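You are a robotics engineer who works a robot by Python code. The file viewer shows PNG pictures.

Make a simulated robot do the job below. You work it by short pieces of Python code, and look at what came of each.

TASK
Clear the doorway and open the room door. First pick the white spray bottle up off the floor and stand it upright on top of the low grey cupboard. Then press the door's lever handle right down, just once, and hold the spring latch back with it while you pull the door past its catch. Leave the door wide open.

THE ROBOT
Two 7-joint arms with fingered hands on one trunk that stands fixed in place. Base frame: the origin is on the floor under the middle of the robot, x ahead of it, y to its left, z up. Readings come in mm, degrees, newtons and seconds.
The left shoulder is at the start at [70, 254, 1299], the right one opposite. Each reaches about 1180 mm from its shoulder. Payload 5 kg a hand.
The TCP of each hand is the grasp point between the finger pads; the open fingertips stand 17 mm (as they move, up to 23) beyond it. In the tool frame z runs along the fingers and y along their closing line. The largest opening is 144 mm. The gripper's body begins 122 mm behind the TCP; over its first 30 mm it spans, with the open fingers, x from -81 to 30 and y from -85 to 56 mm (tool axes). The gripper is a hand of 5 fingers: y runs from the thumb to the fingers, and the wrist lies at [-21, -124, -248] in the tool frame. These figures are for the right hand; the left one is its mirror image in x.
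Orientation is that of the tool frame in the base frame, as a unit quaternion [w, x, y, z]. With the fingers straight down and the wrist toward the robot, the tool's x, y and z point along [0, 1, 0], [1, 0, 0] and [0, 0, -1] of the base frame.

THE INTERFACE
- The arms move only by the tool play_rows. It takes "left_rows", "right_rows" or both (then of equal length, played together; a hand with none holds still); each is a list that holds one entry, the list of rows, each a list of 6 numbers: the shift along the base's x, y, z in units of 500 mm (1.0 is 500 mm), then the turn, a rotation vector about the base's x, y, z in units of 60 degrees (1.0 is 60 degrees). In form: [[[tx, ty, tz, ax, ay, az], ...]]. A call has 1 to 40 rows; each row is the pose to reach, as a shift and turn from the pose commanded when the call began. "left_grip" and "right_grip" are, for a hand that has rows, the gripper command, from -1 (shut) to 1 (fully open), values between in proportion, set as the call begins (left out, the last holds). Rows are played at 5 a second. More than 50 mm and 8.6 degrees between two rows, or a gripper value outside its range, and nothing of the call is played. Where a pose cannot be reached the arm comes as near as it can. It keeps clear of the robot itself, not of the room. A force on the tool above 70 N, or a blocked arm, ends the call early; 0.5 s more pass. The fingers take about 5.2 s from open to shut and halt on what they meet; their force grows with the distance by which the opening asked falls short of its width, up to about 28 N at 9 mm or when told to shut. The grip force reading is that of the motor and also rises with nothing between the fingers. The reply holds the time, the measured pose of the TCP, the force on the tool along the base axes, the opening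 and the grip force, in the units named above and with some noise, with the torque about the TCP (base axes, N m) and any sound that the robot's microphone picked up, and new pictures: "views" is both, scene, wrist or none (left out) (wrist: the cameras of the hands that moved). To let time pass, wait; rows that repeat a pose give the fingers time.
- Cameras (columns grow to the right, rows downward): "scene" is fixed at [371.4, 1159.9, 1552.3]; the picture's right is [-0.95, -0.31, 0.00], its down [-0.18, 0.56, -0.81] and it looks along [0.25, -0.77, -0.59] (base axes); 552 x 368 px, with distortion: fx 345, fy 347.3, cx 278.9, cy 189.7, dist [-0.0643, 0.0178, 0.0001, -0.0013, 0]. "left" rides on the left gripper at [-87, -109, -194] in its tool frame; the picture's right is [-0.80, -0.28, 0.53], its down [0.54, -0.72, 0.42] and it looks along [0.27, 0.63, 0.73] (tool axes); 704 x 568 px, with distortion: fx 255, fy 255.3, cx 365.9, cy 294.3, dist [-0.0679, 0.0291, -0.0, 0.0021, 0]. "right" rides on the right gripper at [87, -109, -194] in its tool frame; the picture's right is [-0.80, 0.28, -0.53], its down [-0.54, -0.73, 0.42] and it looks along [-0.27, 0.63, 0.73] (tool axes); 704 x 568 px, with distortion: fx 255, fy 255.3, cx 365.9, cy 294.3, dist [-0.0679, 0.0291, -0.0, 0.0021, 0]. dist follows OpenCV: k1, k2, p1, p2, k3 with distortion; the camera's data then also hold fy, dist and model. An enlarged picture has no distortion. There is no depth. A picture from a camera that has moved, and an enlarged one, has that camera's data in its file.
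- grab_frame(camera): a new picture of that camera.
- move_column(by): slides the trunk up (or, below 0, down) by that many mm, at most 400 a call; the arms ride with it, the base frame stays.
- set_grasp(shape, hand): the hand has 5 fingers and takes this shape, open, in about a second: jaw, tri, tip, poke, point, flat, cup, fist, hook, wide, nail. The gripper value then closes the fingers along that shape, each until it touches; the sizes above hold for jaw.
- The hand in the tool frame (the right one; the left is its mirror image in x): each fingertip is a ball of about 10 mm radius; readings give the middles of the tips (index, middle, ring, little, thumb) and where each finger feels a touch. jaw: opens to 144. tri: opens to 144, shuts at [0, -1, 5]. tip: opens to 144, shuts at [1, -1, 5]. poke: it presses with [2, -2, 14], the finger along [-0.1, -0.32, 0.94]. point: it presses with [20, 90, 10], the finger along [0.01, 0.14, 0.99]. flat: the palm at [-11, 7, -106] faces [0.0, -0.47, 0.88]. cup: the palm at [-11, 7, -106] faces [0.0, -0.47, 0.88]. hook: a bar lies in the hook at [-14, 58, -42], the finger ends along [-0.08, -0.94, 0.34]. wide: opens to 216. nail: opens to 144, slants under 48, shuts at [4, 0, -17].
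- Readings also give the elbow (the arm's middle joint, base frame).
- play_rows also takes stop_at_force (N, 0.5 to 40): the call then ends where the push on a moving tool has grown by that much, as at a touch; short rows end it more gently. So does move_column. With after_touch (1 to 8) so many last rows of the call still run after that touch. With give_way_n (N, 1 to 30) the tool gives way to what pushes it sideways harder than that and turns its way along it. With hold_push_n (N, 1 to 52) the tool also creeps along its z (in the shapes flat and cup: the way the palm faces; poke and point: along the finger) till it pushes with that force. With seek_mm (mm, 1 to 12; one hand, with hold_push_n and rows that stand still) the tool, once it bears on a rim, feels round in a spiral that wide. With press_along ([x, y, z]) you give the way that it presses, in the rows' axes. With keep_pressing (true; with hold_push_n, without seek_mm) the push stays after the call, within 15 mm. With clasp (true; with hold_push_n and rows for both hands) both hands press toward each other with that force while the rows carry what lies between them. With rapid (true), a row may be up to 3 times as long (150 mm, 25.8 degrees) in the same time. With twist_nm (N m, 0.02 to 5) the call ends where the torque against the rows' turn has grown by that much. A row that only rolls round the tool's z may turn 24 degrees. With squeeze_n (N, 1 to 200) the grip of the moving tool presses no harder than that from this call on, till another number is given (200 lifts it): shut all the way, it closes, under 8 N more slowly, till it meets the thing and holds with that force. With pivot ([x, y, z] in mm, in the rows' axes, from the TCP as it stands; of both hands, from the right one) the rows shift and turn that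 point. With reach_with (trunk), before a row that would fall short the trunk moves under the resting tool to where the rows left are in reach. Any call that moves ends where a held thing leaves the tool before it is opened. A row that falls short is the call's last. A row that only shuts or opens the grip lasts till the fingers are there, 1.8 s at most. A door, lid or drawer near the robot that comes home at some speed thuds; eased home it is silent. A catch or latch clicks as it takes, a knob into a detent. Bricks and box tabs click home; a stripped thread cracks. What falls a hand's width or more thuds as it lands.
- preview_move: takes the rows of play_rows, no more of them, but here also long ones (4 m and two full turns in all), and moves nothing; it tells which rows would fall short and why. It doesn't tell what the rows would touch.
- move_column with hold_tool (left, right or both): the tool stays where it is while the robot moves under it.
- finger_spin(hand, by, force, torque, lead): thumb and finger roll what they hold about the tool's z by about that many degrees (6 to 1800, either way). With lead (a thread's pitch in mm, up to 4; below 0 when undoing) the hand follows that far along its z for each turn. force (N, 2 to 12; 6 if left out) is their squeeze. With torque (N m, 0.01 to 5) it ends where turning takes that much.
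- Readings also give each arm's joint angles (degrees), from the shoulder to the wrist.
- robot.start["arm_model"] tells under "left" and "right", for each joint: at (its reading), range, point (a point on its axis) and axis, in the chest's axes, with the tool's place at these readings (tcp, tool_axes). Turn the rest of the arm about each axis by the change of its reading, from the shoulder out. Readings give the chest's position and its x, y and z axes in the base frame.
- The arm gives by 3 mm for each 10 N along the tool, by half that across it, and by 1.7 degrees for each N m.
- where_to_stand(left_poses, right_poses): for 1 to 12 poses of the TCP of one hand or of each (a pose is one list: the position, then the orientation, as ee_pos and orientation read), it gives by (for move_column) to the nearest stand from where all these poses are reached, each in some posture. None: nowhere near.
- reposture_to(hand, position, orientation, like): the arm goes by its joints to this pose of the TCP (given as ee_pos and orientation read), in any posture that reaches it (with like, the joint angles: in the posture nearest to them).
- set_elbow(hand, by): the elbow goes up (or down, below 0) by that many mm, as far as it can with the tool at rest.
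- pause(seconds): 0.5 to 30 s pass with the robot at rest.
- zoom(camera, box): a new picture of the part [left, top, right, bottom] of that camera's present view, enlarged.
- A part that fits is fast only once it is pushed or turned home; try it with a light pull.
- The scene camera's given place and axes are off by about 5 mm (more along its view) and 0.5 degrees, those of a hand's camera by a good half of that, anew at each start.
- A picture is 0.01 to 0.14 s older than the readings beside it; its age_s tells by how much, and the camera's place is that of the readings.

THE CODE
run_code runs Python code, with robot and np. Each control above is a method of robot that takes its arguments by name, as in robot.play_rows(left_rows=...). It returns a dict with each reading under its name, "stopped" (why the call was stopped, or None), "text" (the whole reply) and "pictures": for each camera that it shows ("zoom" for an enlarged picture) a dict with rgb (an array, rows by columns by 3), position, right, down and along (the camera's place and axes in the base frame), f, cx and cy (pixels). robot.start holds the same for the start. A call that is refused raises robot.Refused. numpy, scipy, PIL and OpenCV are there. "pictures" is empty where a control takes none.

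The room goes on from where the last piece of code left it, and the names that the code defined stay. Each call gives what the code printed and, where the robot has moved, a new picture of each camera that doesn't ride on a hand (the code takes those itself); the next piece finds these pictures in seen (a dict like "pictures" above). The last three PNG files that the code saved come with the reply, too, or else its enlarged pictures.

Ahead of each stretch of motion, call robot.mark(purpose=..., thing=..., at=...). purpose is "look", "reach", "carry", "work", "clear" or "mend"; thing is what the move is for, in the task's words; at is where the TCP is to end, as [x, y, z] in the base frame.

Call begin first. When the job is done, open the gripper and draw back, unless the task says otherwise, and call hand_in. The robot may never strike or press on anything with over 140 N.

Request:
begin()

```text
The code runs in /workdir/runs/start0.
time_s: 0.0
left_ee_pos: [511.4, 394.7, 1155.5]
left_orientation: [-0.001, 0.707, 0.707, 0.0]
left_ft_force: [-1.0, -0.8, -0.2]
left_ft_torque: [-0.01, 0.01, -0.01]
left_opening: 143.7
left_finger_force: 0.0
left_shape: jaw
left_fingertips: [[-9.5, 81.9, 5.2], [16.3, 81.9, 5.8], [38.7, 83.1, -0.1], [60.9, 80.5, -26.2], [0.2, -83.0, 3.2]]
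left_joint angles: [22.5, 64.3, 9.0, 141.4, 68.7, -105.0, 43.2]
left_elbow: [178.1, 679.4, 1128.5]
right_ee_pos: [849.0, -140.4, 1180.4]
right_orientation: [0.0, 0.706, 0.708, -0.001]
right_ft_force: [0.0, -0.4, 0.5]
right_ft_torque: [0.01, 0.01, 0.0]
right_opening: 143.6
right_finger_force: 0.0
right_shape: jaw
right_fingertips: [[8.9, 80.7, 5.4], [-15.7, 81.7, 5.5], [-38.2, 83.3, 0.0], [-61.4, 80.3, -26.0], [-0.6, -82.5, 2.9]]
right_joint angles: [63.8, 16.5, -30.0, 93.7, 27.9, -108.4, 31.6]
right_elbow: [493.8, -367.0, 1129.2]
trunk travel left (down, up): [-396.0, 544.0]
chest position: [5.1, 1.9, 1297.9]
chest axes: [[1.0, 0.0004, -0.0052], [-0.0004, 1.0, -0.0016], [0.0052, 0.0016, 1.0]]
at 0 s; pictures: scene
```

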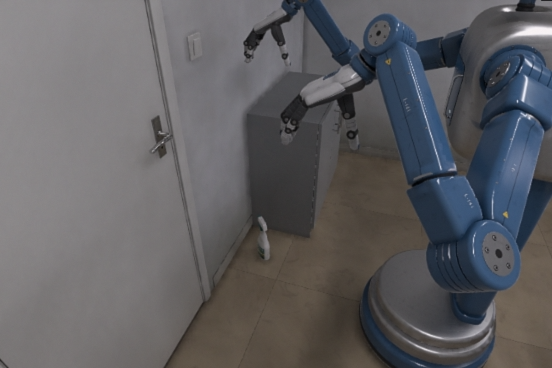

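```python
from PIL import Image
import json
print(robot.start.keys())
print(robot.start['arm_model'])
print(robot.start['text'])
def save(p,name,scale=1):
    im=Image.fromarray(p['rgb'].astype(np.uint8))
    if scale!=1: im=im.resize((int(im.width*scale),int(im.height*scale)),Image.LANCZOS)
    im.save(name)
P0={}
for c in ['scene','left','right']:
    r=robot.grab_frame(camera=c); P0[c]=r['pictures'][c]
    print({k:v for k,v in P0[c].items() if k!='rgb'})
    save(P0[c],c+'0.png',2 if c=='scene' else 1.5)
```

```text
dict_keys(['stopped', 'text', 'time_s', 'left_ee_pos', 'left_orientation', 'left_ft_force', 'left_ft_torque', 'left_opening', 'left_finger_force', 'left_shape', 'left_fingertips', 'left_joint angles', 'left_elbow', 'right_ee_pos', 'right_orientation', 'right_ft_force', 'right_ft_torque', 'right_opening', 'right_finger_force', 'right_shape', 'right_fingertips', 'right_joint angles', 'right_elbow', 'trunk travel left (down, up)', 'chest position', 'chest axes', 'pictures', 'arm_model'])
{'left': {'at': [22.55, 64.28, 9.03, 141.44, 68.68, -104.96, 43.23], 'range': [[-66.0, 170.0], [-23.0, 147.0], [-147.0, 147.0], [2.0, 144.0], [-164.0, 164.0], [-115.0, 115.0], [-172.0, 172.0]], 'point': [[63.2, 169.7, 1.0], [63.2, 251.7, 1.2], [86.9, 378.3, -54.8], [172.2, 676.0, -167.3], [254.9, 605.9, -74.5], [372.7, 411.2, 111.1], [406.3, 411.3, 67.5]], 'axis': [[0.0, -1.0, -0.0016], [0.9215, -0.0006, 0.3883], [-0.1685, -0.9015, 0.3986], [0.4901, -0.4274, -0.7597], [-0.4013, 0.663, -0.6319], [-0.5427, -0.7279, -0.4191], [-0.6093, -0.0023, 0.793]], 'slides': [False, False, False, False, False, False, False], 'tcp': [499.4, 390.5, -136.0], 'tool_axes': [[-0.0005, 1.0, 0.0025], [1.0, 0.0005, 0.0094], [0.0094, 0.0025, -1.0]]}, 'right': {'at': [63.76, 16.46, -30.03, 93.73, 27.86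, -108.36, 31.6], 'range': [[-66.0, 170.0], [-23.0, 147.0], [-147.0, 147.0], [2.0, 144.0], [-164.0, 164.0], [-115.0, 115.0], [-172.0, 172.0]], 'point': [[63.2, -173.7, 0.5], [63.2, -255.7, 0.4], [184.3, -295.4, -58.6], [484.6, -371.2, -170.9], [578.1, -311.4, -81.3], [710.0, -165.7, 137.0], [743.5, -165.6, 93.4]], 'axis': [[0.0, -1.0, -0.0016], [-0.4374, 0.0014, -0.8993], [0.8624, -0.2827, -0.4199], [-0.0017, -0.8312, 0.556], [0.449, 0.4962, 0.7431], [0.416, -0.8521, 0.3176], [0.6092, 0.0018, -0.7931]], 'slides': [False, False, False, False, False, False, False], 'tcp': [836.6, -143.9, -110.0], 'tool_axes': [[-0.0005, 1.0, 0.0019], [1.0, 0.0005, 0.0092], [0.0092, 0.0019, -1.0]]}}
time_s: 0.0
left_ee_pos: [511.4, 394.7, 1155.5]
left_orientation: [-0.001, 0.707, 0.707, 0.0]
left_ft_force: [-1.0, -0.8, -0.2]
left_ft_torque: [-0.01, 0.01, -0.01]
left_opening: 143.7
left_finger_force: 0.0
left_shape: jaw
left_fingertips: [[-9.5, 81.9, 5.2], [16.3, 81.9, 5.8], [38.7, 83.1, -0.1], [60.9, 80.5, -26.2], [0.2, -83.0, 3.2]]
left_joint angles: [22.5, 64.3, 9.0, 141.4, 68.7, -105.0, 43.2]
left_elbow: [178.1, 679.4, 1128.5]
right_ee_pos: [849.0, -140.4, 1180.4]
right_orientation: [0.0, 0.706, 0.708, -0.001]
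right_ft_force: [0.0, -0.4, 0.5]
right_ft_torque: [0.01, 0.01, 0.0]
right_opening: 143.6
right_finger_force: 0.0
right_shape: jaw
right_fingertips: [[8.9, 80.7, 5.4], [-15.7, 81.7, 5.5], [-38.2, 83.3, 0.0], [-61.4, 80.3, -26.0], [-0.6, -82.5, 2.9]]
right_joint angles: [63.8, 16.5, -30.0, 93.7, 27.9, -108.4, 31.6]
right_elbow: [493.8, -367.0, 1129.2]
trunk travel left (down, up): [-396.0, 544.0]
chest position: [5.1, 1.9, 1297.9]
chest axes: [[1.0, 0.0004, -0.0052], [-0.0004, 1.0, -0.0016], [0.0052, 0.0016, 1.0]]
{'position': array([ 371.4, 1159.9, 1552.3]), 'right': array([-0.9496, -0.3135,  0.    ]), 'down': array([-0.1843,  0.5581, -0.809 ]), 'along': array([ 0.2536, -0.7682, -0.5878]), 'f': 345.0, 'cx': 278.9, 'cy': 189.7, 'fy': 347.3, 'dist': array([-0.0643,  0.0178,  0.0001, -0.0013,  0.    ]), 'model': 'radial', 'age_s': 0.085}
{'position': array([ 403.3,  307.6, 1349.7]), 'right': array([-0.2833, -0.796 , -0.5348]), 'down': array([-0.7267,  0.5422, -0.4219]), 'along': array([ 0.6257,  0.2691, -0.7322]), 'f': 255.0, 'cx': 365.9, 'cy': 294.3, 'fy': 255.3, 'dist': array([-0.0679,  0.0291, -0.    ,  0.0021,  0.    ]), 'model': 'radial', 'age_s': 0.014}
{'position': array([ 739.6,  -52.5, 1373.8]), 'right': array([ 0.2845, -0.7951,  0.5356]), 'down': array([-0.7251, -0.544 , -0.4223]), 'along': array([ 0.6272, -0.2682, -0.7312]), 'f': 255.0, 'cx': 365.9, 'cy': 294.3, 'fy': 255.3, 'dist': array([-0.0679,  0.0291, -0.    ,  0.0021,  0.    ]), 'model': 'radial', 'age_s': 0.02}
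at 0 s; pictures: scene0.png, left0.png, right0.png
```

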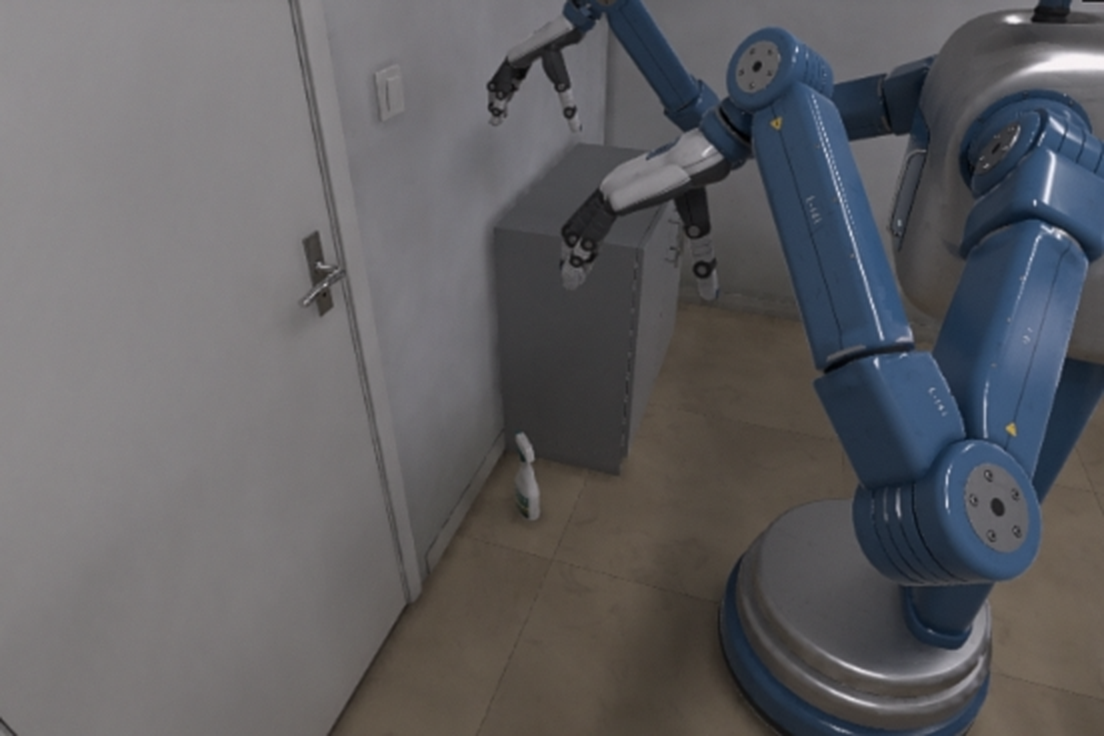

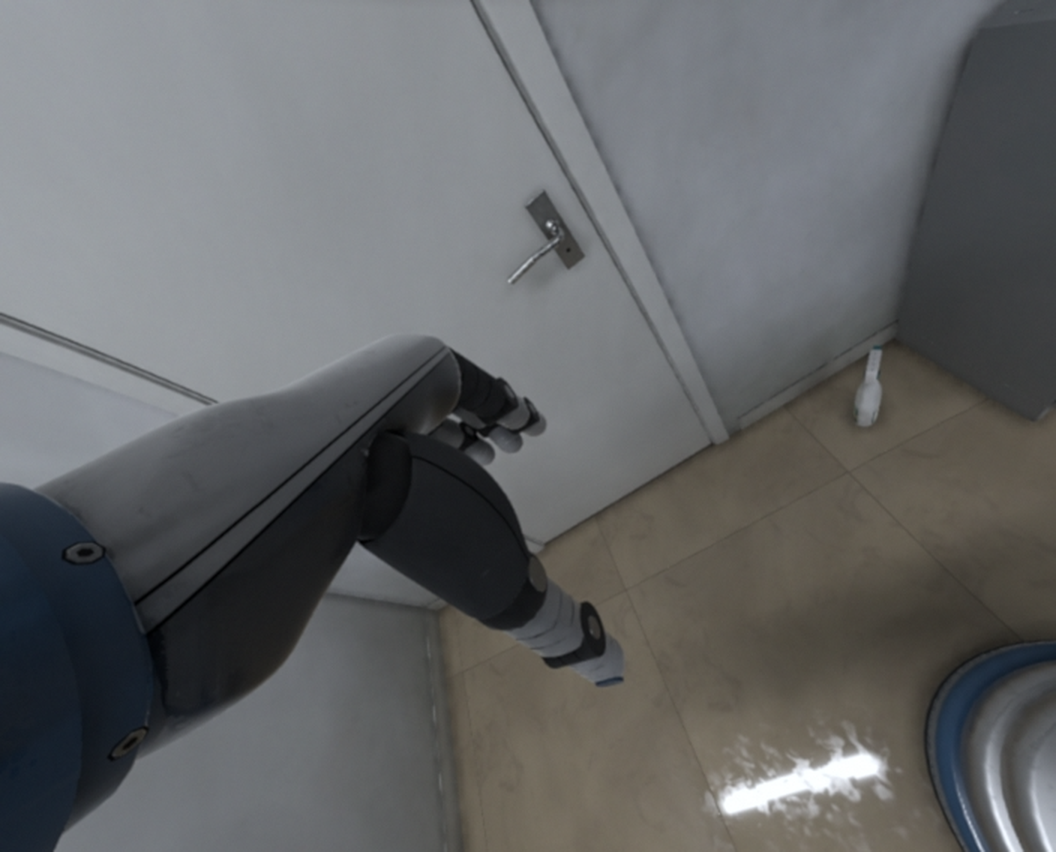

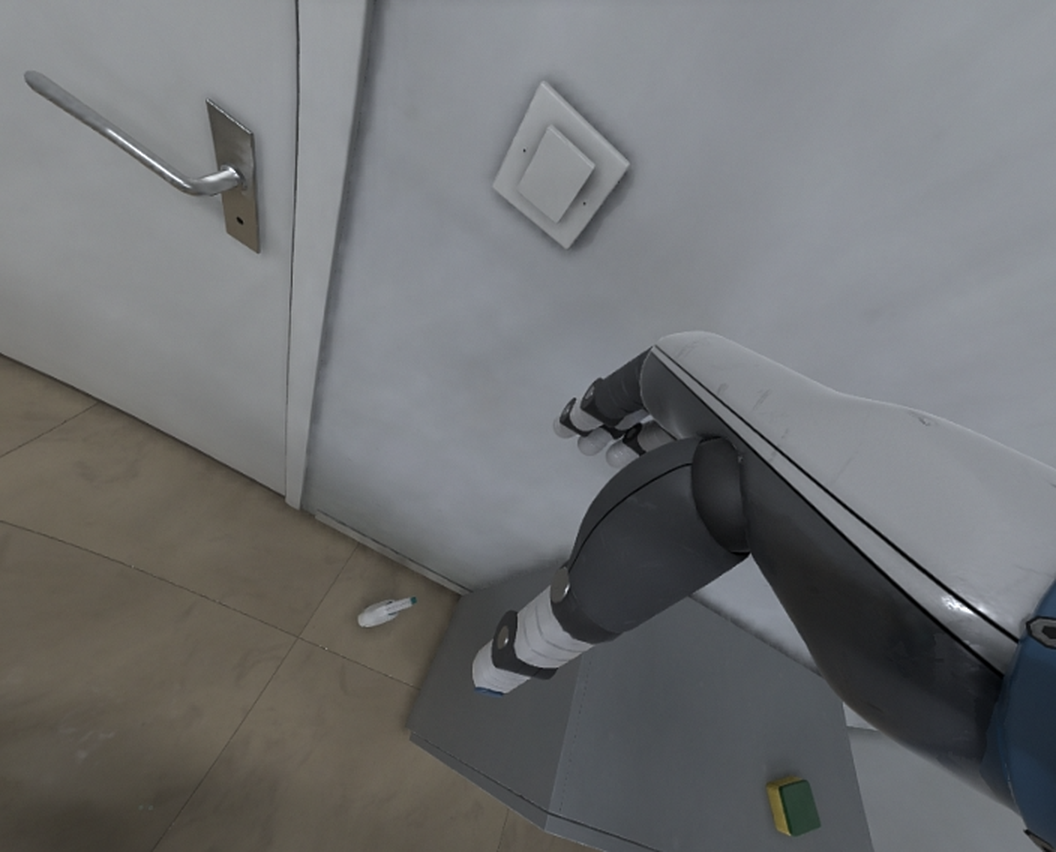

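```python
import cv2
def ray(p,u,v):
    fx=p['f']; fy=p.get('fy',fx)
    if 'dist' in p and p['dist'] is not None:
        K=np.array([[fx,0,p['cx']],[0,fy,p['cy']],[0,0,1.]])
        xy=cv2.undistortPointsIter(np.array([[[u,v]]],float),K,np.array(p['dist'],float),None,None,(cv2.TERM_CRITERIA_COUNT|cv2.TERM_CRITERIA_EPS,100,1e-10))[0,0]
    else: xy=[(u-p['cx'])/fx,(v-p['cy'])/fy]
    d=xy[0]*np.array(p['right'])+xy[1]*np.array(p['down'])+np.array(p['along'])
    return np.array(p['position'],float),d/np.linalg.norm(d)
def proj(p,X):
    X=np.atleast_2d(np.array(X,float))-np.array(p['position'])
    c=np.stack([X@np.array(p['right']),X@np.array(p['down']),X@np.array(p['along'])],1)
    fx=p['f']; fy=p.get('fy',fx)
    K=np.array([[fx,0,p['cx']],[0,fy,p['cy']],[0,0,1.]])
    d=np.array(p['dist'],float) if p.get('dist') is not None else np.zeros(5)
    return cv2.projectPoints(c,np.zeros(3),np.zeros(3),K,d)[0][:,0,:]
def tri(obs):
    A=np.zeros((3,3));b=np.zeros(3);rs=[]
    for p,u,v in obs:
        o,d=ray(p,u,v);M=np.eye(3)-np.outer(d,d);A+=M;b+=M@o;rs.append((o,d))
    X=np.linalg.solve(A,b)
    return X.round(1),[round(float(np.linalg.norm(np.cross(X-o,d))),1) for o,d in rs]
def onplane(p,u,v,ax,val):
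    o,d=ray(p,u,v); return (o+d*(val-o[ax])/d[ax]).round(1)
def zoom(c,box,name=None):
    r=robot.zoom(camera=c,box=box); p=r['pictures']['zoom']
    if name: save(p,name)
    return p
Zs=zoom('scene',[228,205,298,275],'zs.png')
Zl=zoom('left',[540,220,620,300],'zl.png')
Zr=zoom('right',[220,370,300,450],'zr.png')
for z in (Zs,Zl,Zr): print(z['rgb'].shape,{k:v for k,v in z.items() if k!='rgb'})
```

```text
(372, 552, 3) {'position': array([ 371.4, 1159.9, 1552.3]), 'right': array([-0.9496, -0.3135,  0.    ]), 'down': array([-0.1843,  0.5581, -0.809 ]), 'along': array([ 0.2536, -0.7682, -0.5878]), 'f': 1835.9, 'cx': 360.8, 'cy': -80.9, 'age_s': 0.085}
(570, 704, 3) {'position': array([ 403.3,  307.6, 1349.7]), 'right': array([-0.2833, -0.796 , -0.5348]), 'down': array([-0.7267,  0.5422, -0.4219]), 'along': array([ 0.6257,  0.2691, -0.7322]), 'f': 1752.7, 'cx': -1162.4, 'cy': 528.8, 'age_s': 0.014}
(570, 704, 3) {'position': array([ 739.6,  -52.5, 1373.8]), 'right': array([ 0.2845, -0.7951,  0.5356]), 'down': array([-0.7251, -0.544 , -0.4223]), 'along': array([ 0.6272, -0.2682, -0.7312]), 'f': 1706.7, 'cx': 1083.6, 'cy': -511.6, 'age_s': 0.02}
at 0 s; pictures: zs.png, zl.png, zr.png
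```

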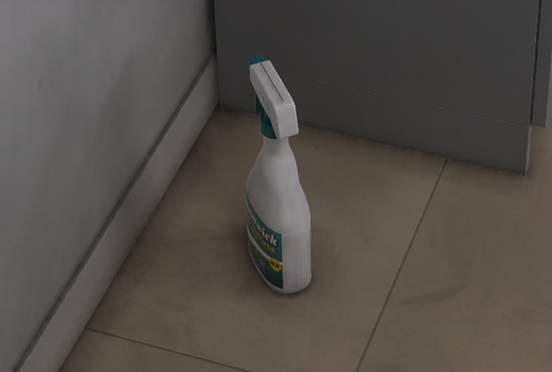

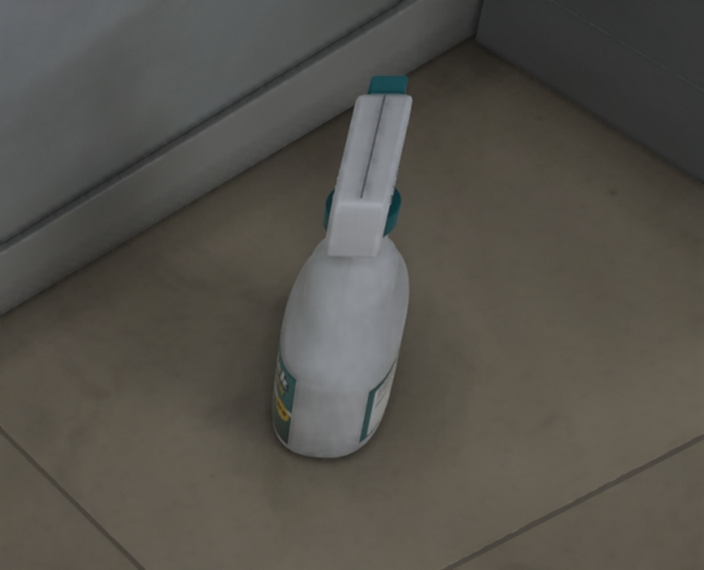

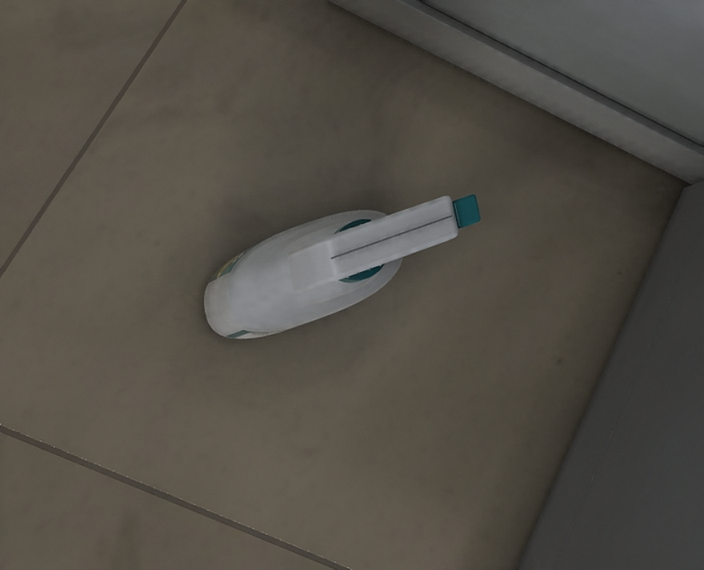

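```python
print('front seam',tri([(Zs,263,63),(Zl,384,96),(Zr,453,215)]))
print('rear seam',tri([(Zs,284,101),(Zl,361,197),(Zr,331,258)]))
print('front seam',tri([(Zl,384,96),(Zr,453,215)]))
print('rear seam',tri([(Zl,361,197),(Zr,331,258)]))
print('corner',tri([(Zs,219,105),(Zl,475,39),(Zr,686,184)]))
for z,u,v in [(Zs,219,105),(Zl,475,39),(Zr,686,184)]: print(onplane(z,u,v,2,0))
for z,u,v in [(Zs,293,293),(Zl,316,458),(Zr,207,313)]: print(onplane(z,u,v,2,0))
print('rear low',tri([(Zs,289,136),(Zl,352,255),(Zr,293,272)]))
Hs=zoom('scene',[130,105,190,165],'hs.png')
Hl=zoom('left',[325,115,405,195],'hl.png')
Hr=zoom('right',[0,20,220,190],'hr.png')
```

```text
front seam (array([ 956.6, -261.4,  245.9]), [3.6, 3.5, 0.6])
rear seam (array([ 911.2, -210.9,  245.6]), [1.8, 2.8, 1.3])
front seam (array([ 956.8, -260.1,  250.8]), [1.6, 1.6])
rear seam (array([ 909.9, -209.2,  252.9]), [1.4, 1.4])
corner (array([1103.2, -470. ,  -34.8]), [1.1, 1.1, 0.1])
[1086.  -433.6    0. ]
[1086.8 -451.     0. ]
[1094.2 -459.6    0. ]
[ 889.4 -166.3   -0. ]
[ 884.8 -183.4    0. ]
[ 888.  -191.7    0. ]
rear low (array([ 902.5, -201.6,  205.4]), [1.3, 2.2, 1.1])
at 0 s; pictures: hs.png, hl.png, hr.png
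```

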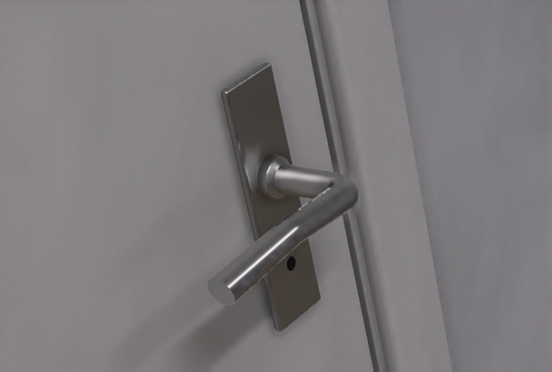

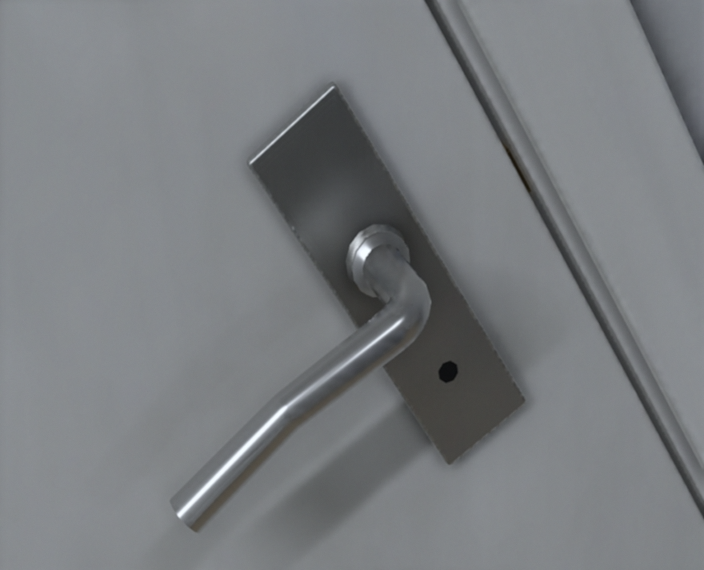

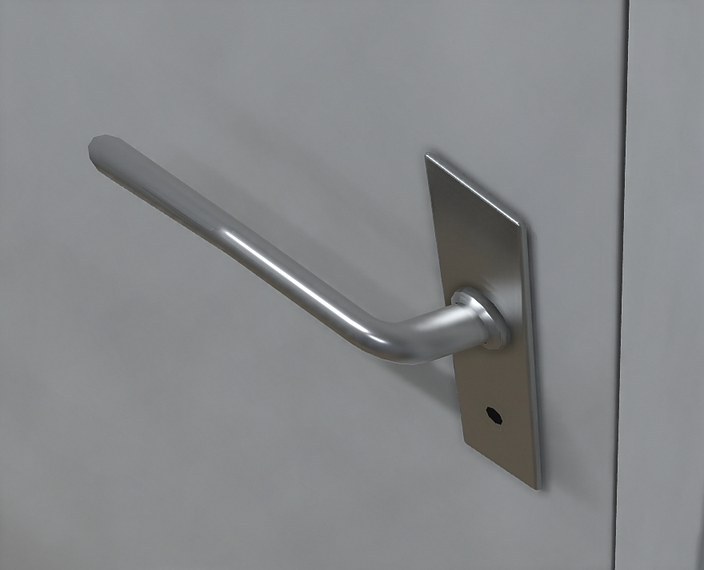

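```python
hp={'keyhole':[(Hs,291,264),(Hl,448,371),(Hr,494,415)],
'pl_TL':[(Hs,224,92),(Hl,250,163),(Hr,426,155)],
'pl_TR':[(Hs,270,63),(Hl,334,85),(Hr,521,225)],
'pl_BL':[(Hs,279,331),(Hl,449,464),(Hr,465,440)],
'pl_BR':[(Hs,321,297),(Hl,525,400),(Hr,537,490)],
'tip':[(Hs,222,292),(Hl,184,517),(Hr,104,151)],
'kink':[(Hs,283,240),(Hl,288,412),(Hr,220,230)],
'bend':[(Hs,343,192),(Hl,410,310),(Hr,395,343)]}
for k,v in hp.items(): print(k,tri(v),tri(v[1:]))
Cs=zoom('scene',[230,60,370,250],'cs.png')
Cl=zoom('left',[570,0,704,300],'cl.png')
Cr=zoom('right',[260,350,620,568],'cr.png')
```

```text
keyhole (array([1103.1,  273.2,  959.9]), [2.9, 1.2, 2.3]) (array([1106.6,  274.2,  959. ]), [0.3, 0.3])
pl_TL (array([1103.9,  293.4, 1074.5]), [2.3, 1.0, 2.4]) (array([1107.4,  294.6, 1073.7]), [0.8, 0.8])
pl_TR (array([1103.7,  253.1, 1074.7]), [3.3, 1.8, 3.2]) (array([1109.2,  254.9, 1073.2]), [0.7, 0.7])
pl_BL (array([1105. ,  293.4,  925.9]), [2.3, 0.8, 2.2]) (array([1108.1,  294.4,  924.7]), [0.6, 0.6])
pl_BR (array([1104.2,  252.4,  926.2]), [2.7, 1.6, 2.1]) (array([1108.1,  253.5,  924.6]), [0.1, 0.1])
tip (array([1053.3,  389.2, 1013.1]), [2.1, 0.4, 2.5]) (array([1055.5,  390.2, 1012.8]), [1.2, 1.2])
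kink (array([1049.4,  336.8, 1018.9]), [3.2, 3.1, 3.0]) (array([1046.2,  334.3, 1023. ]), [1.8, 1.8])
bend (array([1055.7,  275.5, 1014.9]), [3.3, 1.1, 2.7]) (array([1059.1,  276.5, 1014.4]), [0.5, 0.5])
at 0 s; pictures: cs.png, cl.png, cr.png
```

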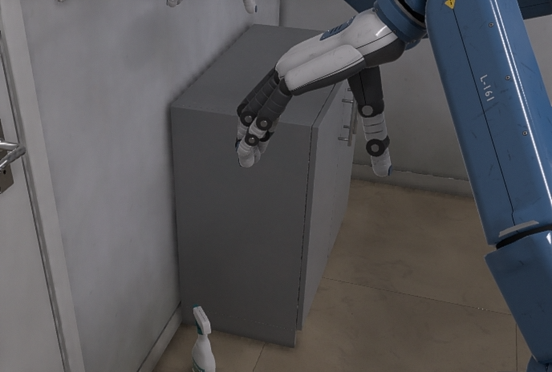

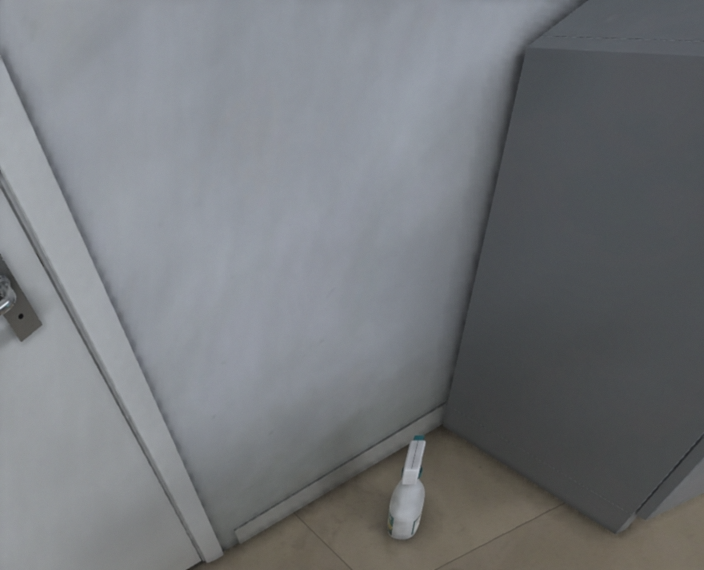

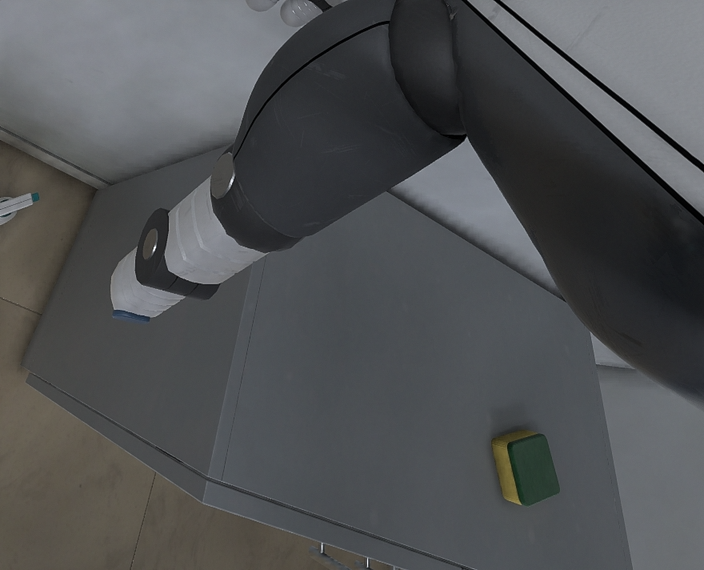

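```python
print('top back near',tri([(Cs,170,106),(Cl,526,48)]))
print('top front near',tri([(Cs,313,126),(Cr,208,478)]))
print('bottom front near',tri([(Cs,295,347),(Cl,619,532)]), onplane(Cs,295,347,2,0),onplane(Cl,619,532,2,0))
for z in (730,750,770):
  print(z,[onplane(Cr,u,v,2,z) for u,v in [(208,478),(202,502),(590,325),(632,569),(390,192),(522,505),(492,440)]], onplane(Cs,249,25,2,z))
D1=zoom('left',[330,270,500,410],'d1.png')
D2=zoom('left',[0,180,160,300],'d2.png')
D3=zoom('scene',[150,250,300,368],'d3.png')
```

```text
top back near (array([1089.1, -445.7,  793.9]), [4.0, 4.0])
top front near (array([ 686.9, -471. ,  778.1]), [1.2, 1.2])
bottom front near (array([ 695.9, -482.9,  -42.1]), [0.8, 0.8]) [ 686.5 -439.4    0. ] [ 687.9 -459.1    0. ]
730 [array([ 681.4, -505.5,  730. ]), array([ 661.2, -504.2,  730. ]), array([ 1119.2, -1424.6,   730. ]), array([  747.2, -1414.9,   730. ]), array([1137.3, -777.2,  730. ]), array([  770.9, -1109.2,   730. ]), array([  835.9, -1041.9,   730. ])] [ 1149.8 -1388.1   730. ]
750 [array([ 683.2, -491.4,  750. ]), array([ 663.6, -490.2,  750. ]), array([ 1107.4, -1382. ,   750. ]), array([  747. , -1372.6,   750. ]), array([1124.9, -754.7,  750. ]), array([  770. , -1076.3,   750. ]), array([  832.9, -1011.2,   750. ])] [ 1130.9 -1326.1   750. ]
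770 [array([ 685. , -477.3,  770. ]), array([ 666. , -476.2,  770. ]), array([ 1095.6, -1339.3,   770. ]), array([  746.7, -1330.3,   770. ]), array([1112.6, -732.2,  770. ]), array([  769. , -1043.5,   770. ]), array([ 829.9, -980.5,  770. ])] [ 1112.  -1264.1   770. ]
at 0 s; pictures: d1.png, d2.png, d3.png
```

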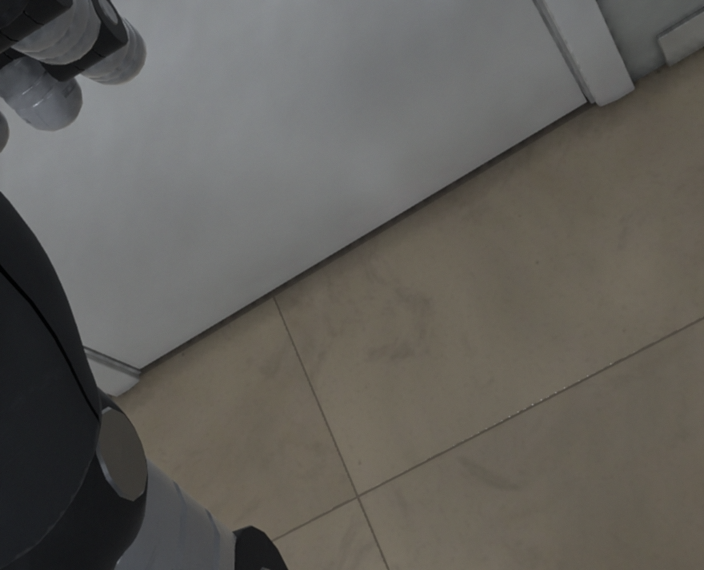

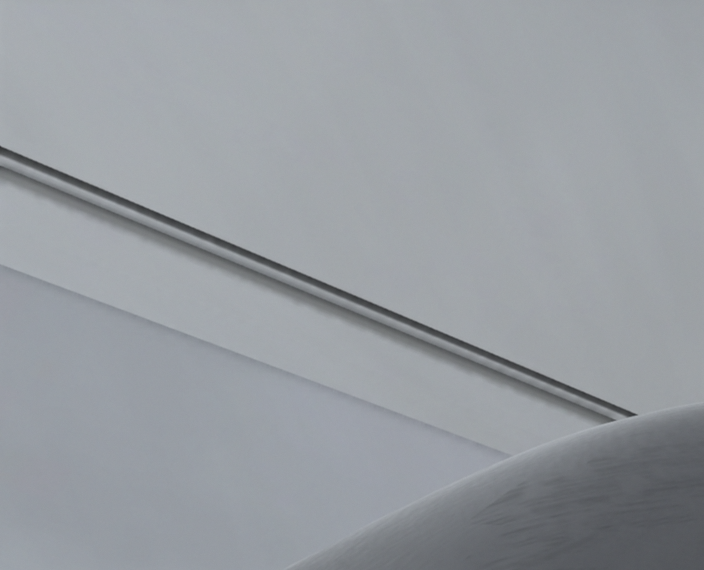

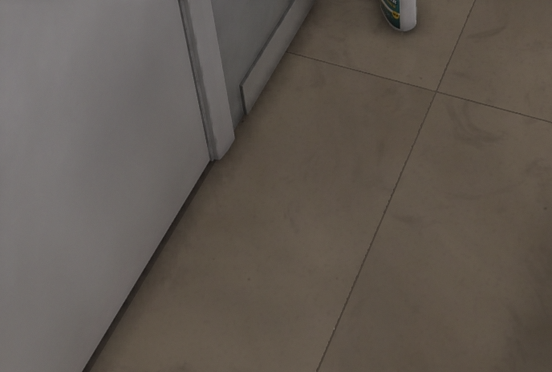

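```python
Fl=zoom('left',[460,240,600,350],'fl.png')
Fr=zoom('right',[150,320,290,440],'fr.png')
Fs=zoom('scene',[0,300,100,368],'fs.png')
```

```text
at 0 s; pictures: fl.png, fr.png, fs.png
```

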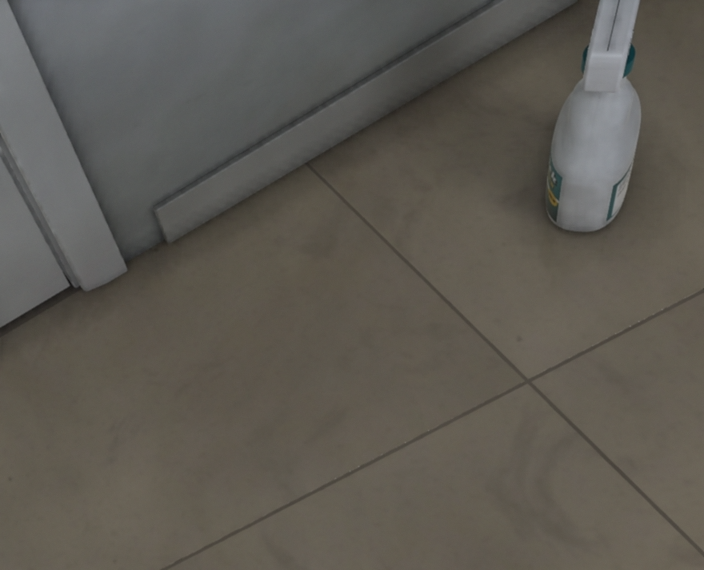

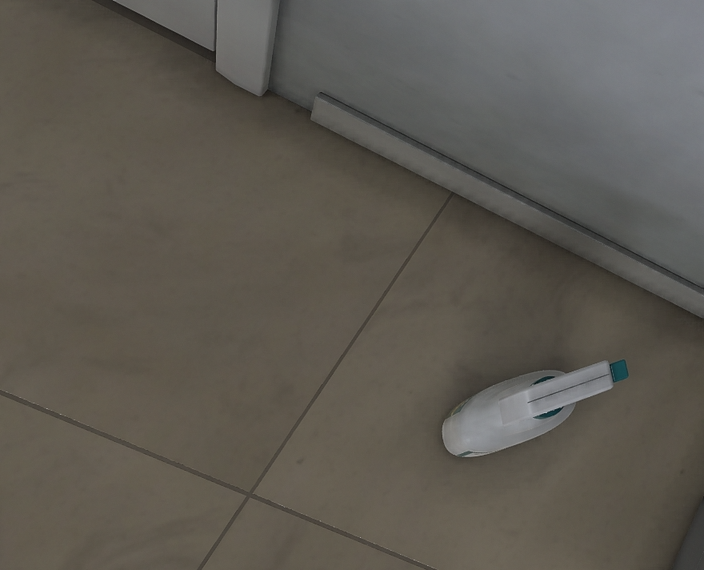

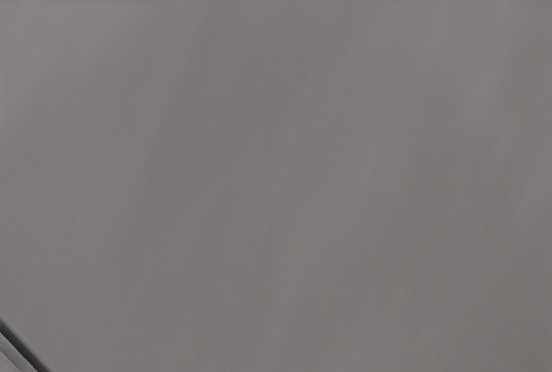

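```python
from scipy.optimize import least_squares
from scipy.spatial.transform import Rotation as Ro
np.set_printoptions(suppress=True,precision=3,linewidth=160)
pts=dict(hp); pts.pop('kink'); pts.pop('bend'); pts.pop('tip')
pts.update({'fseam':[(Zs,263,63),(Zl,384,96),(Zr,453,215)],'rseam':[(Zs,284,101),(Zl,361,197),(Zr,331,258)],
'F_corner':[(Zs,219,105),(Zl,475,39),(Zr,686,184)],
'F_cross':[(D3,436,92),(Fl,528,381),(Fr,250,494)],
'F_line':[(D3,287,52),(Fl,307,163),(Fr,453,193)],
'F_sk':[(D3,248,116),(Fl,168,243),(Fr,311,120)],
'F_cup':[(Zs,527,175),(Cl,619,532)],
'ctb':[(Cs,170,106),(Cl,526,48)],
})
def cid(p):
    return int(np.argmin([np.linalg.norm(p['position']-P0[c]['position']) for c in ['scene','left','right']]))
def corr(p,x):
    i=cid(p); R=Ro.from_rotvec(np.radians(x[6*i:6*i+3])); q=dict(p)
    q['position']=p['position']+x[6*i+3:6*i+6]
    for k in ('right','down','along'): q[k]=R.apply(p[k])
    return q
names=list(pts); X0=np.array([tri(pts[k])[0] for k in names])
def res(x):
    r=[]
    for i,(sa,sp) in enumerate([(0.5,6),(0.3,3),(0.3,3)]):
        r+=list(x[6*i:6*i+3]/sa)+list(x[6*i+3:6*i+6]/sp)
    X=x[18:].reshape(-1,3)
    for k,Xk in zip(names,X):
        for p,u,v in pts[k]: r+=list((proj(corr(p,x),Xk)[0]-[u,v])/1.5)
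        if k.startswith('F_'): r.append(Xk[2]/1.0)
    return np.array(r)
sol=least_squares(res,np.r_[np.zeros(18),X0.ravel()],loss='soft_l1'); xb=sol.x
print(xb[:18].reshape(3,6), sol.cost)
for k,X in zip(names,xb[18:].reshape(-1,3)): print(k,X.round(1))
C=lambda p:corr(p,xb)
ctri=lambda o:tri([(C(p),u,v) for p,u,v in o])
for k in ('tip','kink','bend'): print(k,ctri(hp[k]))
print('ctf',ctri([(Cs,313,126),(Cr,208,478)]))
print('rear low',ctri([(Zs,289,136),(Zl,352,255),(Zr,293,272)]))
for z,u,v in [(Zs,293,293),(Zl,316,458),(Zr,207,313)]: print(onplane(C(z),u,v,2,0))
print('door bottom latch',ctri([(D3,210,161),(Fl,70,287),(Fr,214,50)]))
for x in (1105,1110,1115):
  print(x,onplane(C(D1),140,369,0,x),onplane(C(D2),0,148,0,x),onplane(C(D2),635,414,0,x),onplane(C(Fs),0,317,0,x),onplane(C(Hl),505,145,0,x),onplane(C(Hr),620,250,0,x))
print('left wall',onplane(C(P0['left']),438/1.5,610/1.5,2,0),onplane(C(P0['left']),462/1.5,850/1.5,2,0))
print('base',onplane(C(P0['left']),925/1.5,730/1.5,2,30),onplane(C(P0['left']),1000/1.5,645/1.5,2,30))
```

```text
[[-0.51   0.194  0.197  2.925 -1.064 -1.079]
 [ 0.005 -0.249 -0.071 -2.028 -1.654  1.228]
 [ 0.102  0.058 -0.067  1.088  2.083 -0.456]] 6.675541083177855
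keyhole [1102.3  271.8  965. ]
pl_TL [1104.   292.2 1078.4]
pl_TR [1104.   252.2 1078.6]
pl_BL [1104.   292.   931.2]
pl_BR [1103.2  251.2  931.7]
fseam [ 951.3 -253.   270.9]
rseam [ 905.9 -203.5  271. ]
F_corner [1092.5 -455.7    0.1]
F_cross [789.3 -63.5   0.1]
F_line [1093.3  -63.9    0. ]
F_sk [1095.    95.2   -0.1]
F_cup [ 691.4 -461.2   -0.1]
ctb [1093.4 -451.9  799.4]
tip (array([1053.5,  387.6, 1017. ]), [0.3, 0.8, 0.9])
kink (array([1049.5,  335.3, 1023.1]), [2.5, 4.0, 2.8])
bend (array([1055.6,  274.2, 1019.4]), [0.5, 0.3, 0.5])
ctf (array([ 688.4, -450.1,  802.9]), [0.2, 0.2])
rear low (array([ 897.6, -194.6,  231.1]), [0.5, 0.7, 0.3])
[ 894.7 -187.2    0. ]
[ 889.3 -186.7    0. ]
[ 887.4 -187.3    0. ]
door bottom latch (array([1109. ,  207.5,    6.1]), [1.0, 1.4, 2.1])
1105 [1105.   982.7   10.3] [1105.  986. 1461.] [1105.   985.  1203.8] [1105.   986.1  791.4] [1105.   210.1 1019.7] [1105.   208.1 1100.4]
1110 [1110.   987.5    0.8] [1110.   990.9 1461.8] [1110.   989.8 1202.7] [1110.   985.   786.2] [1110.   209.4 1017.3] [1110.   211.6 1096.7]
1115 [1115.   992.3   -8.8] [1115.   995.7 1462.5] [1115.   994.7 1201.7] [1115.   983.8  781. ] [1115.   208.7 1015. ] [1115.   215.2 1093. ]
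left wall [1089.5 1631.8    0. ] [ 265.1 1643.     0. ]
base [221.7 212.5  30. ] [314.7 -18.5  30. ]
at 0 s; pictures: none, as the robot has not moved
```

```python
print('collar',ctri([(Zl,364,203),(Zr,360,250)]))
print([onplane(C(Zl),u,v,2,269) for u,v in [(335,202),(389,205),(357,96),(412,97)]])
print([onplane(C(Zr),u,v,2,269) for u,v in [(324,238),(334,281),(450,195),(459,236),(476,194),(481,220)]])
print('body',[onplane(C(Zl),u,v,2,110) for u,v in [(280,340),(402,340)]])
def q2R(q): return Ro.from_quat([q[1],q[2],q[3],q[0]])
def R2q(R): q=R.as_quat(); return [float(q[3]),float(q[0]),float(q[1]),float(q[2])]
def frame(y,z):
    z=np.array(z,float);z/=np.linalg.norm(z);y=np.array(y,float);y-=z*(y@z);y/=np.linalg.norm(y)
    return Ro.from_matrix(np.stack([np.cross(y,z),y,z],1))
def pose(p,R): return [float(a) for a in p]+R2q(R)
def rows_from(p0,R0,poses):
    return [[ [float(a) for a in np.r_[(np.array(p)-p0)/500,np.degrees((R*R0.inv()).as_rotvec())/60]] for p,R in poses]]
noz=np.array([951.3-905.9,-253+203.5,0]);noz/=np.linalg.norm(noz)
yb=np.array([-noz[1],noz[0],0]);print(noz,yb)
Rb=frame(yb,[0,0,-1])
pb=np.array([921,-220,250.])
print(robot.where_to_stand(right_poses=[pose(pb,Rb)])['text'])
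print(robot.where_to_stand(right_poses=[pose([830,-620,1050],Rb)])['text'])
S=robot.start
r=robot.preview_move(right_rows=rows_from(np.array(S['right_ee_pos']),q2R(S['right_orientation']),[(pb+[0,0,396+150],Rb),(pb+[0,0,396],Rb)]))
print(r)
```

```text
collar (array([ 922. , -222.1,  228.2]), [0.0, 0.0])
[array([ 912.2, -194.5,  269. ]), array([ 894.8, -209.5,  269. ]), array([ 961.1, -245.8,  269. ]), array([ 943.4, -261.4,  269. ])]
[array([ 913.4, -195.1,  269. ]), array([ 896.5, -211.6,  269. ]), array([ 960.5, -246.8,  269. ]), array([ 943.2, -262.6,  269. ]), array([ 967. , -260.1,  269. ]), array([ 955.7, -269.8,  269. ])]
body [array([ 925.5, -184.8,  110. ]), array([ 887.7, -228.2,  110. ])]
[ 0.676 -0.737  0.   ] [0.737 0.676 0.   ]
by: None
by: 0.0
{'stopped': None, 'text': 'every row is in reach\nright fingertips at the last pose, as now bent (base frame): [[973.0, -160.0, 642.0], [991.0, -178.0, 641.0], [1007.0, -194.0, 647.0], [1020.0, -212.0, 673.0], [858.0, -277.0, 643.0]]', 'every row is in reach': '', 'right fingertips at the last pose, as now bent (base frame)': [[973.0, -160.0, 642.0], [991.0, -178.0, 641.0], [1007.0, -194.0, 647.0], [1020.0, -212.0, 673.0], [858.0, -277.0, 643.0]], 'pictures': {}}
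at 0 s; pictures: scene
```

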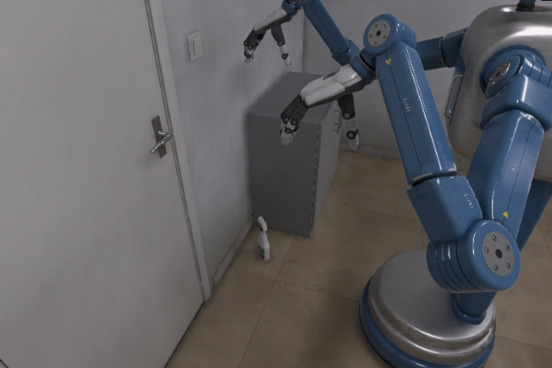

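```python
AM=robot.start['arm_model']
def fk(side,q,chest=None,axes=None):
    m=AM[side]; chest=np.array(S['chest position'] if chest is None else chest,float); A=np.array(S['chest axes'] if axes is None else axes,float).T
    R=np.eye(3);t=np.zeros(3);P=[];Ax=[]
    for i in range(7):
        p=R@np.array(m['point'][i])+t;a=R@np.array(m['axis'][i]);a/=np.linalg.norm(a)
        P.append(A@p+chest);Ax.append(A@a)
        Ri=Ro.from_rotvec(a*np.radians(q[i]-m['at'][i])).as_matrix()
        R=Ri@R;t=Ri@(t-p)+p
    tcp=A@(R@np.array(m['tcp'])+t)+chest
    return tcp,Ro.from_matrix(A@R@np.array(m['tool_axes']).T),np.array(P),np.array(Ax)
def ik(side,p,Rt,q0,chest=None,it=60,w=0.02):
    rg=np.array(AM[side]['range']);q=np.array(q0,float);mid=rg.mean(1);hf=(rg[:,1]-rg[:,0])/2
    for k in range(it):
        t,R,P,Ax=fk(side,q,chest)
        e=np.r_[(p-t)/300,(Rt*R.inv()).as_rotvec()]
        J=np.vstack([np.cross(Ax,t-P).T/300,Ax.T])
        Ji=J.T@np.linalg.inv(J@J.T+1e-3*np.eye(6))
        g=-((q-mid)/hf)**5*w*(k<it-8)
        dq=Ji@e+(np.eye(7)-Ji@J)@g
        dq*=min(1,0.2/max(np.abs(dq).max(),1e-9))
        q=np.clip(q+np.degrees(dq),rg[:,0],rg[:,1])
    t,R,P,Ax=fk(side,q,chest)
    return q,np.linalg.norm(p-t),np.degrees((Rt*R.inv()).magnitude()),P
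print(fk('right',S['right_joint angles'])[0],fk('left',S['left_joint angles'])[0])
ch=np.array(S['chest position'])-[0,0,390]
for tilt in (0,10,20,30,45):
    t=np.radians(tilt);R=frame(yb,noz*np.sin(t)+np.array([0,0,-np.cos(t)]))
    q,e,ea,P=ik('right',pb,R,S['right_joint angles'],ch)
    print(tilt,q.round(0),round(e,1),round(ea,1),P[3].round(0),P[5].round(0),robot.where_to_stand(right_poses=[pose(pb,R)])['text'])
```

```text
[ 841.229 -142.54  1184.179] [ 503.429  392.685 1158.044]
0 [ 48.  14. -34.  35.  62. -49. -49.] 0.0 0.0 [ 430. -348.  624.] [ 844. -320.  498.] by: None
10 [ 44.  18. -41.  48.  53. -43. -37.] 0.0 0.0 [ 403. -376.  603.] [ 814. -288.  498.] by: None
20 [ 42.  20. -48.  55.  39. -38. -25.] 0.0 0.0 [ 387. -393.  593.] [ 785. -256.  491.] by: None
30 [ 41.  21. -52.  60.  21. -36. -12.] 0.0 0.0 [ 376. -399.  585.] [ 758. -226.  476.] by: None
45 [ 39.  21. -57.  63.  -6. -37.   6.] 0.0 0.0 [ 363. -393.  571.] [ 721. -186.  441.] by: None
at 0 s; pictures: scene
```

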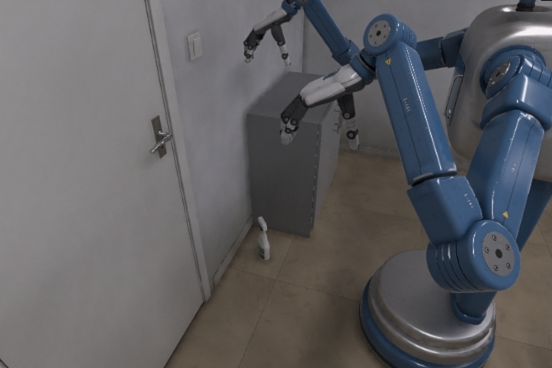

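```python
from scipy.interpolate import CubicSpline
from scipy.spatial.transform import Slerp
last=dict(S)
def upd(r,show=('right',)):
    global last
    last=dict(last); last.update(r)
    print('t',r.get('time_s'),'stopped',r['stopped'])
    for s in show:
        print(s,{k[len(s)+1:]:v for k,v in r.items() if k.startswith(s)})
    print({k:v for k,v in r.items() if not k.startswith(('left','right')) and k not in ('text','pictures','stopped','time_s','chest axes')})
    return r
def cur(s): return np.array(last[s+'_ee_pos'],float),q2R(last[s+'_orientation'])
def bez(P,s):
    P=[np.array(p,float) for p in P]
    while len(P)>1: P=[(1-s)*a+s*b for a,b in zip(P[:-1],P[1:])]
    return P[0]
def resample(fn,step=42,ang=7,ramp=3,nmin=2):
    ss=np.linspace(0,1,400);ps=[fn(s) for s in ss]
    d=np.r_[0,np.cumsum([max(np.linalg.norm(b[0]-a[0])/step,np.degrees((b[1]*a[1].inv()).magnitude())/ang,1e-9) for a,b in zip(ps[:-1],ps[1:])])]
    n=nmin
    while True:
        v=np.array([min(1,(i+0.7)/ramp,(n-i-0.3)/ramp) for i in range(n)])
        if v.sum()>=d[-1]: break
        n+=1
    u=np.cumsum(v)/v.sum()*d[-1]
    return [fn(min(1,float(np.interp(x,d,ss)))) for x in u]
def curve(p0,R0,ctrl,R1,rot=(0,1),**kw):
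    rv=(R1*R0.inv()).as_rotvec()
    def fn(s):
        a=np.clip((s-rot[0])/(rot[1]-rot[0]),0,1);a=a*a*(3-2*a)
        return bez([p0]+list(ctrl),s),Ro.from_rotvec(rv*a)*R0
    return resample(fn,**kw)
t=np.radians(10);Rb=frame(yb,noz*np.sin(t)+np.array([0,0,-np.cos(t)]))
pb=np.array([921,-220.5,255.]);zb=Rb.apply([0,0,1])
pre=pb-zb*100
robot.mark(purpose='reach',thing='white spray bottle',at=pb.tolist())
upd(robot.move_column(by=-390))
p0,R0=cur('right')
path=curve(p0,R0,[pre-zb*150,pre],Rb,rot=(0,0.85))
rows=rows_from(p0,R0,path);print(len(path))
pv=robot.preview_move(right_rows=rows);print(pv['text'])
if 'every row is in reach' in pv['text']:
    r=upd(robot.play_rows(right_rows=rows,right_grip=0.0,views='wrist'))
    W1=r['pictures']['right'];save(W1,'w1.png',1.5)
    print(proj(W1,[[951.3,-253,271],[905.9,-203.5,271]]))
```

```text
t 5.4 stopped None
right {'ee_pos': [848.0, -141.0, 790.7], 'orientation': [0.0, 0.706, 0.708, -0.001], 'ft_force': [-0.4, 0.0, 0.0], 'ft_torque': [-0.05, -0.01, 0.0], 'opening': 143.6, 'finger_force': 0.1, 'shape': 'jaw', 'fingertips': [[8.9, 80.7, 5.4], [-15.7, 81.7, 5.5], [-38.2, 83.3, 0.0], [-61.4, 80.3, -26.0], [-0.6, -82.5, 2.9]], 'joint angles': [64.0, 16.4, -30.1, 93.4, 27.9, -108.3, 31.5], 'elbow': [490.9, -370.3, 738.3]}
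{'trunk travel left (down, up)': [-6.0, 934.0], 'chest position': [5.2, 0.9, 908.7]}
14
every row is in reach
right fingertips at the last pose, as now bent (base frame): [[963.0, -148.0, 347.0], [981.0, -165.0, 351.0], [996.0, -181.0, 361.0], [1005.0, -195.0, 390.0], [848.0, -264.0, 351.0]]
t 9.2 stopped None
right {'ee_pos': [910.3, -208.0, 354.5], 'orientation': [0.079, 0.403, 0.911, -0.036], 'ft_force': [-0.3, -0.3, 1.1], 'ft_torque': [0.02, 0.02, 0.0], 'opening': 72.4, 'finger_force': 0.0, 'shape': 'jaw', 'fingertips': [[7.0, 46.5, 6.2], [-14.9, 45.7, 4.3], [-38.8, 47.3, 0.5], [-61.0, 50.3, -16.4], [-0.4, -47.1, 4.0]], 'joint angles': [42.6, 22.2, -36.9, 66.7, 45.2, -56.2, -26.1], 'elbow': [387.5, -412.2, 603.9], "joints allow a turn about the tool's z of": [140.0, -50.0]}
{'trunk travel left (down, up)': [-6.0, 934.0], 'chest position': [5.1, 0.6, 908.7]}
[[353.829 386.54 ]
 [311.736 359.214]]
at 9 s; pictures: scene, w1.png
```

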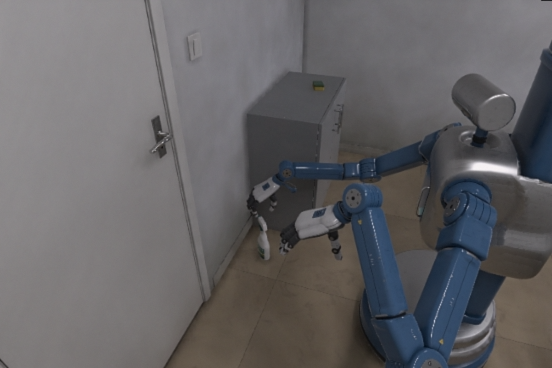

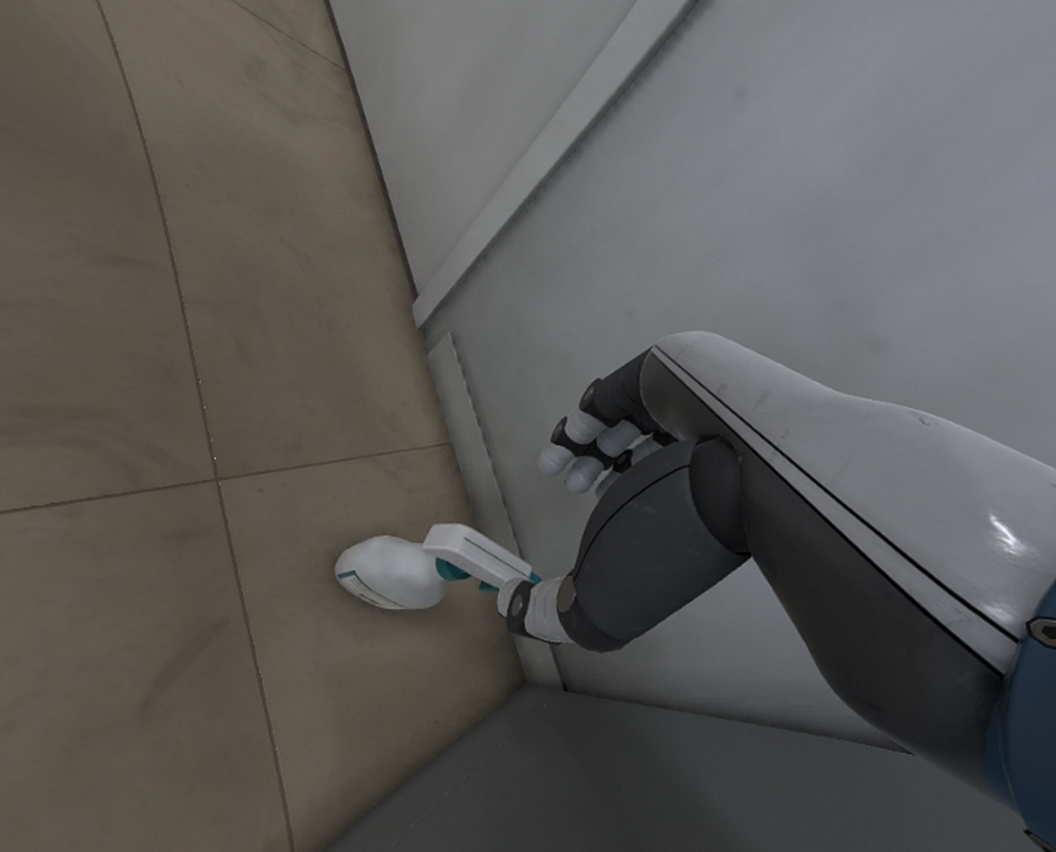

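```python
W1z=zoom('right',[260,325,380,420])
im=W1z['rgb'].astype(np.uint8).copy()
for u,v in proj(W1z,[[951.3,-253,271],[905.9,-203.5,271],[897.6,-194.6,231.1],pb-12*yb+4*zb]): cv2.circle(im,(int(u),int(v)),3,(255,0,0),-1);print(u,v)
Image.fromarray(im).save('w1z.png')
Cs2=zoom('scene',[235,55,365,150],'cs2.png')
```

```text
552.8571000355795 360.00603891889796
310.3734472645295 202.305646979749
168.3675754021894 201.9800738926276
323.51308886927654 326.69864395981915
at 9 s; pictures: w1z.png, cs2.png
```

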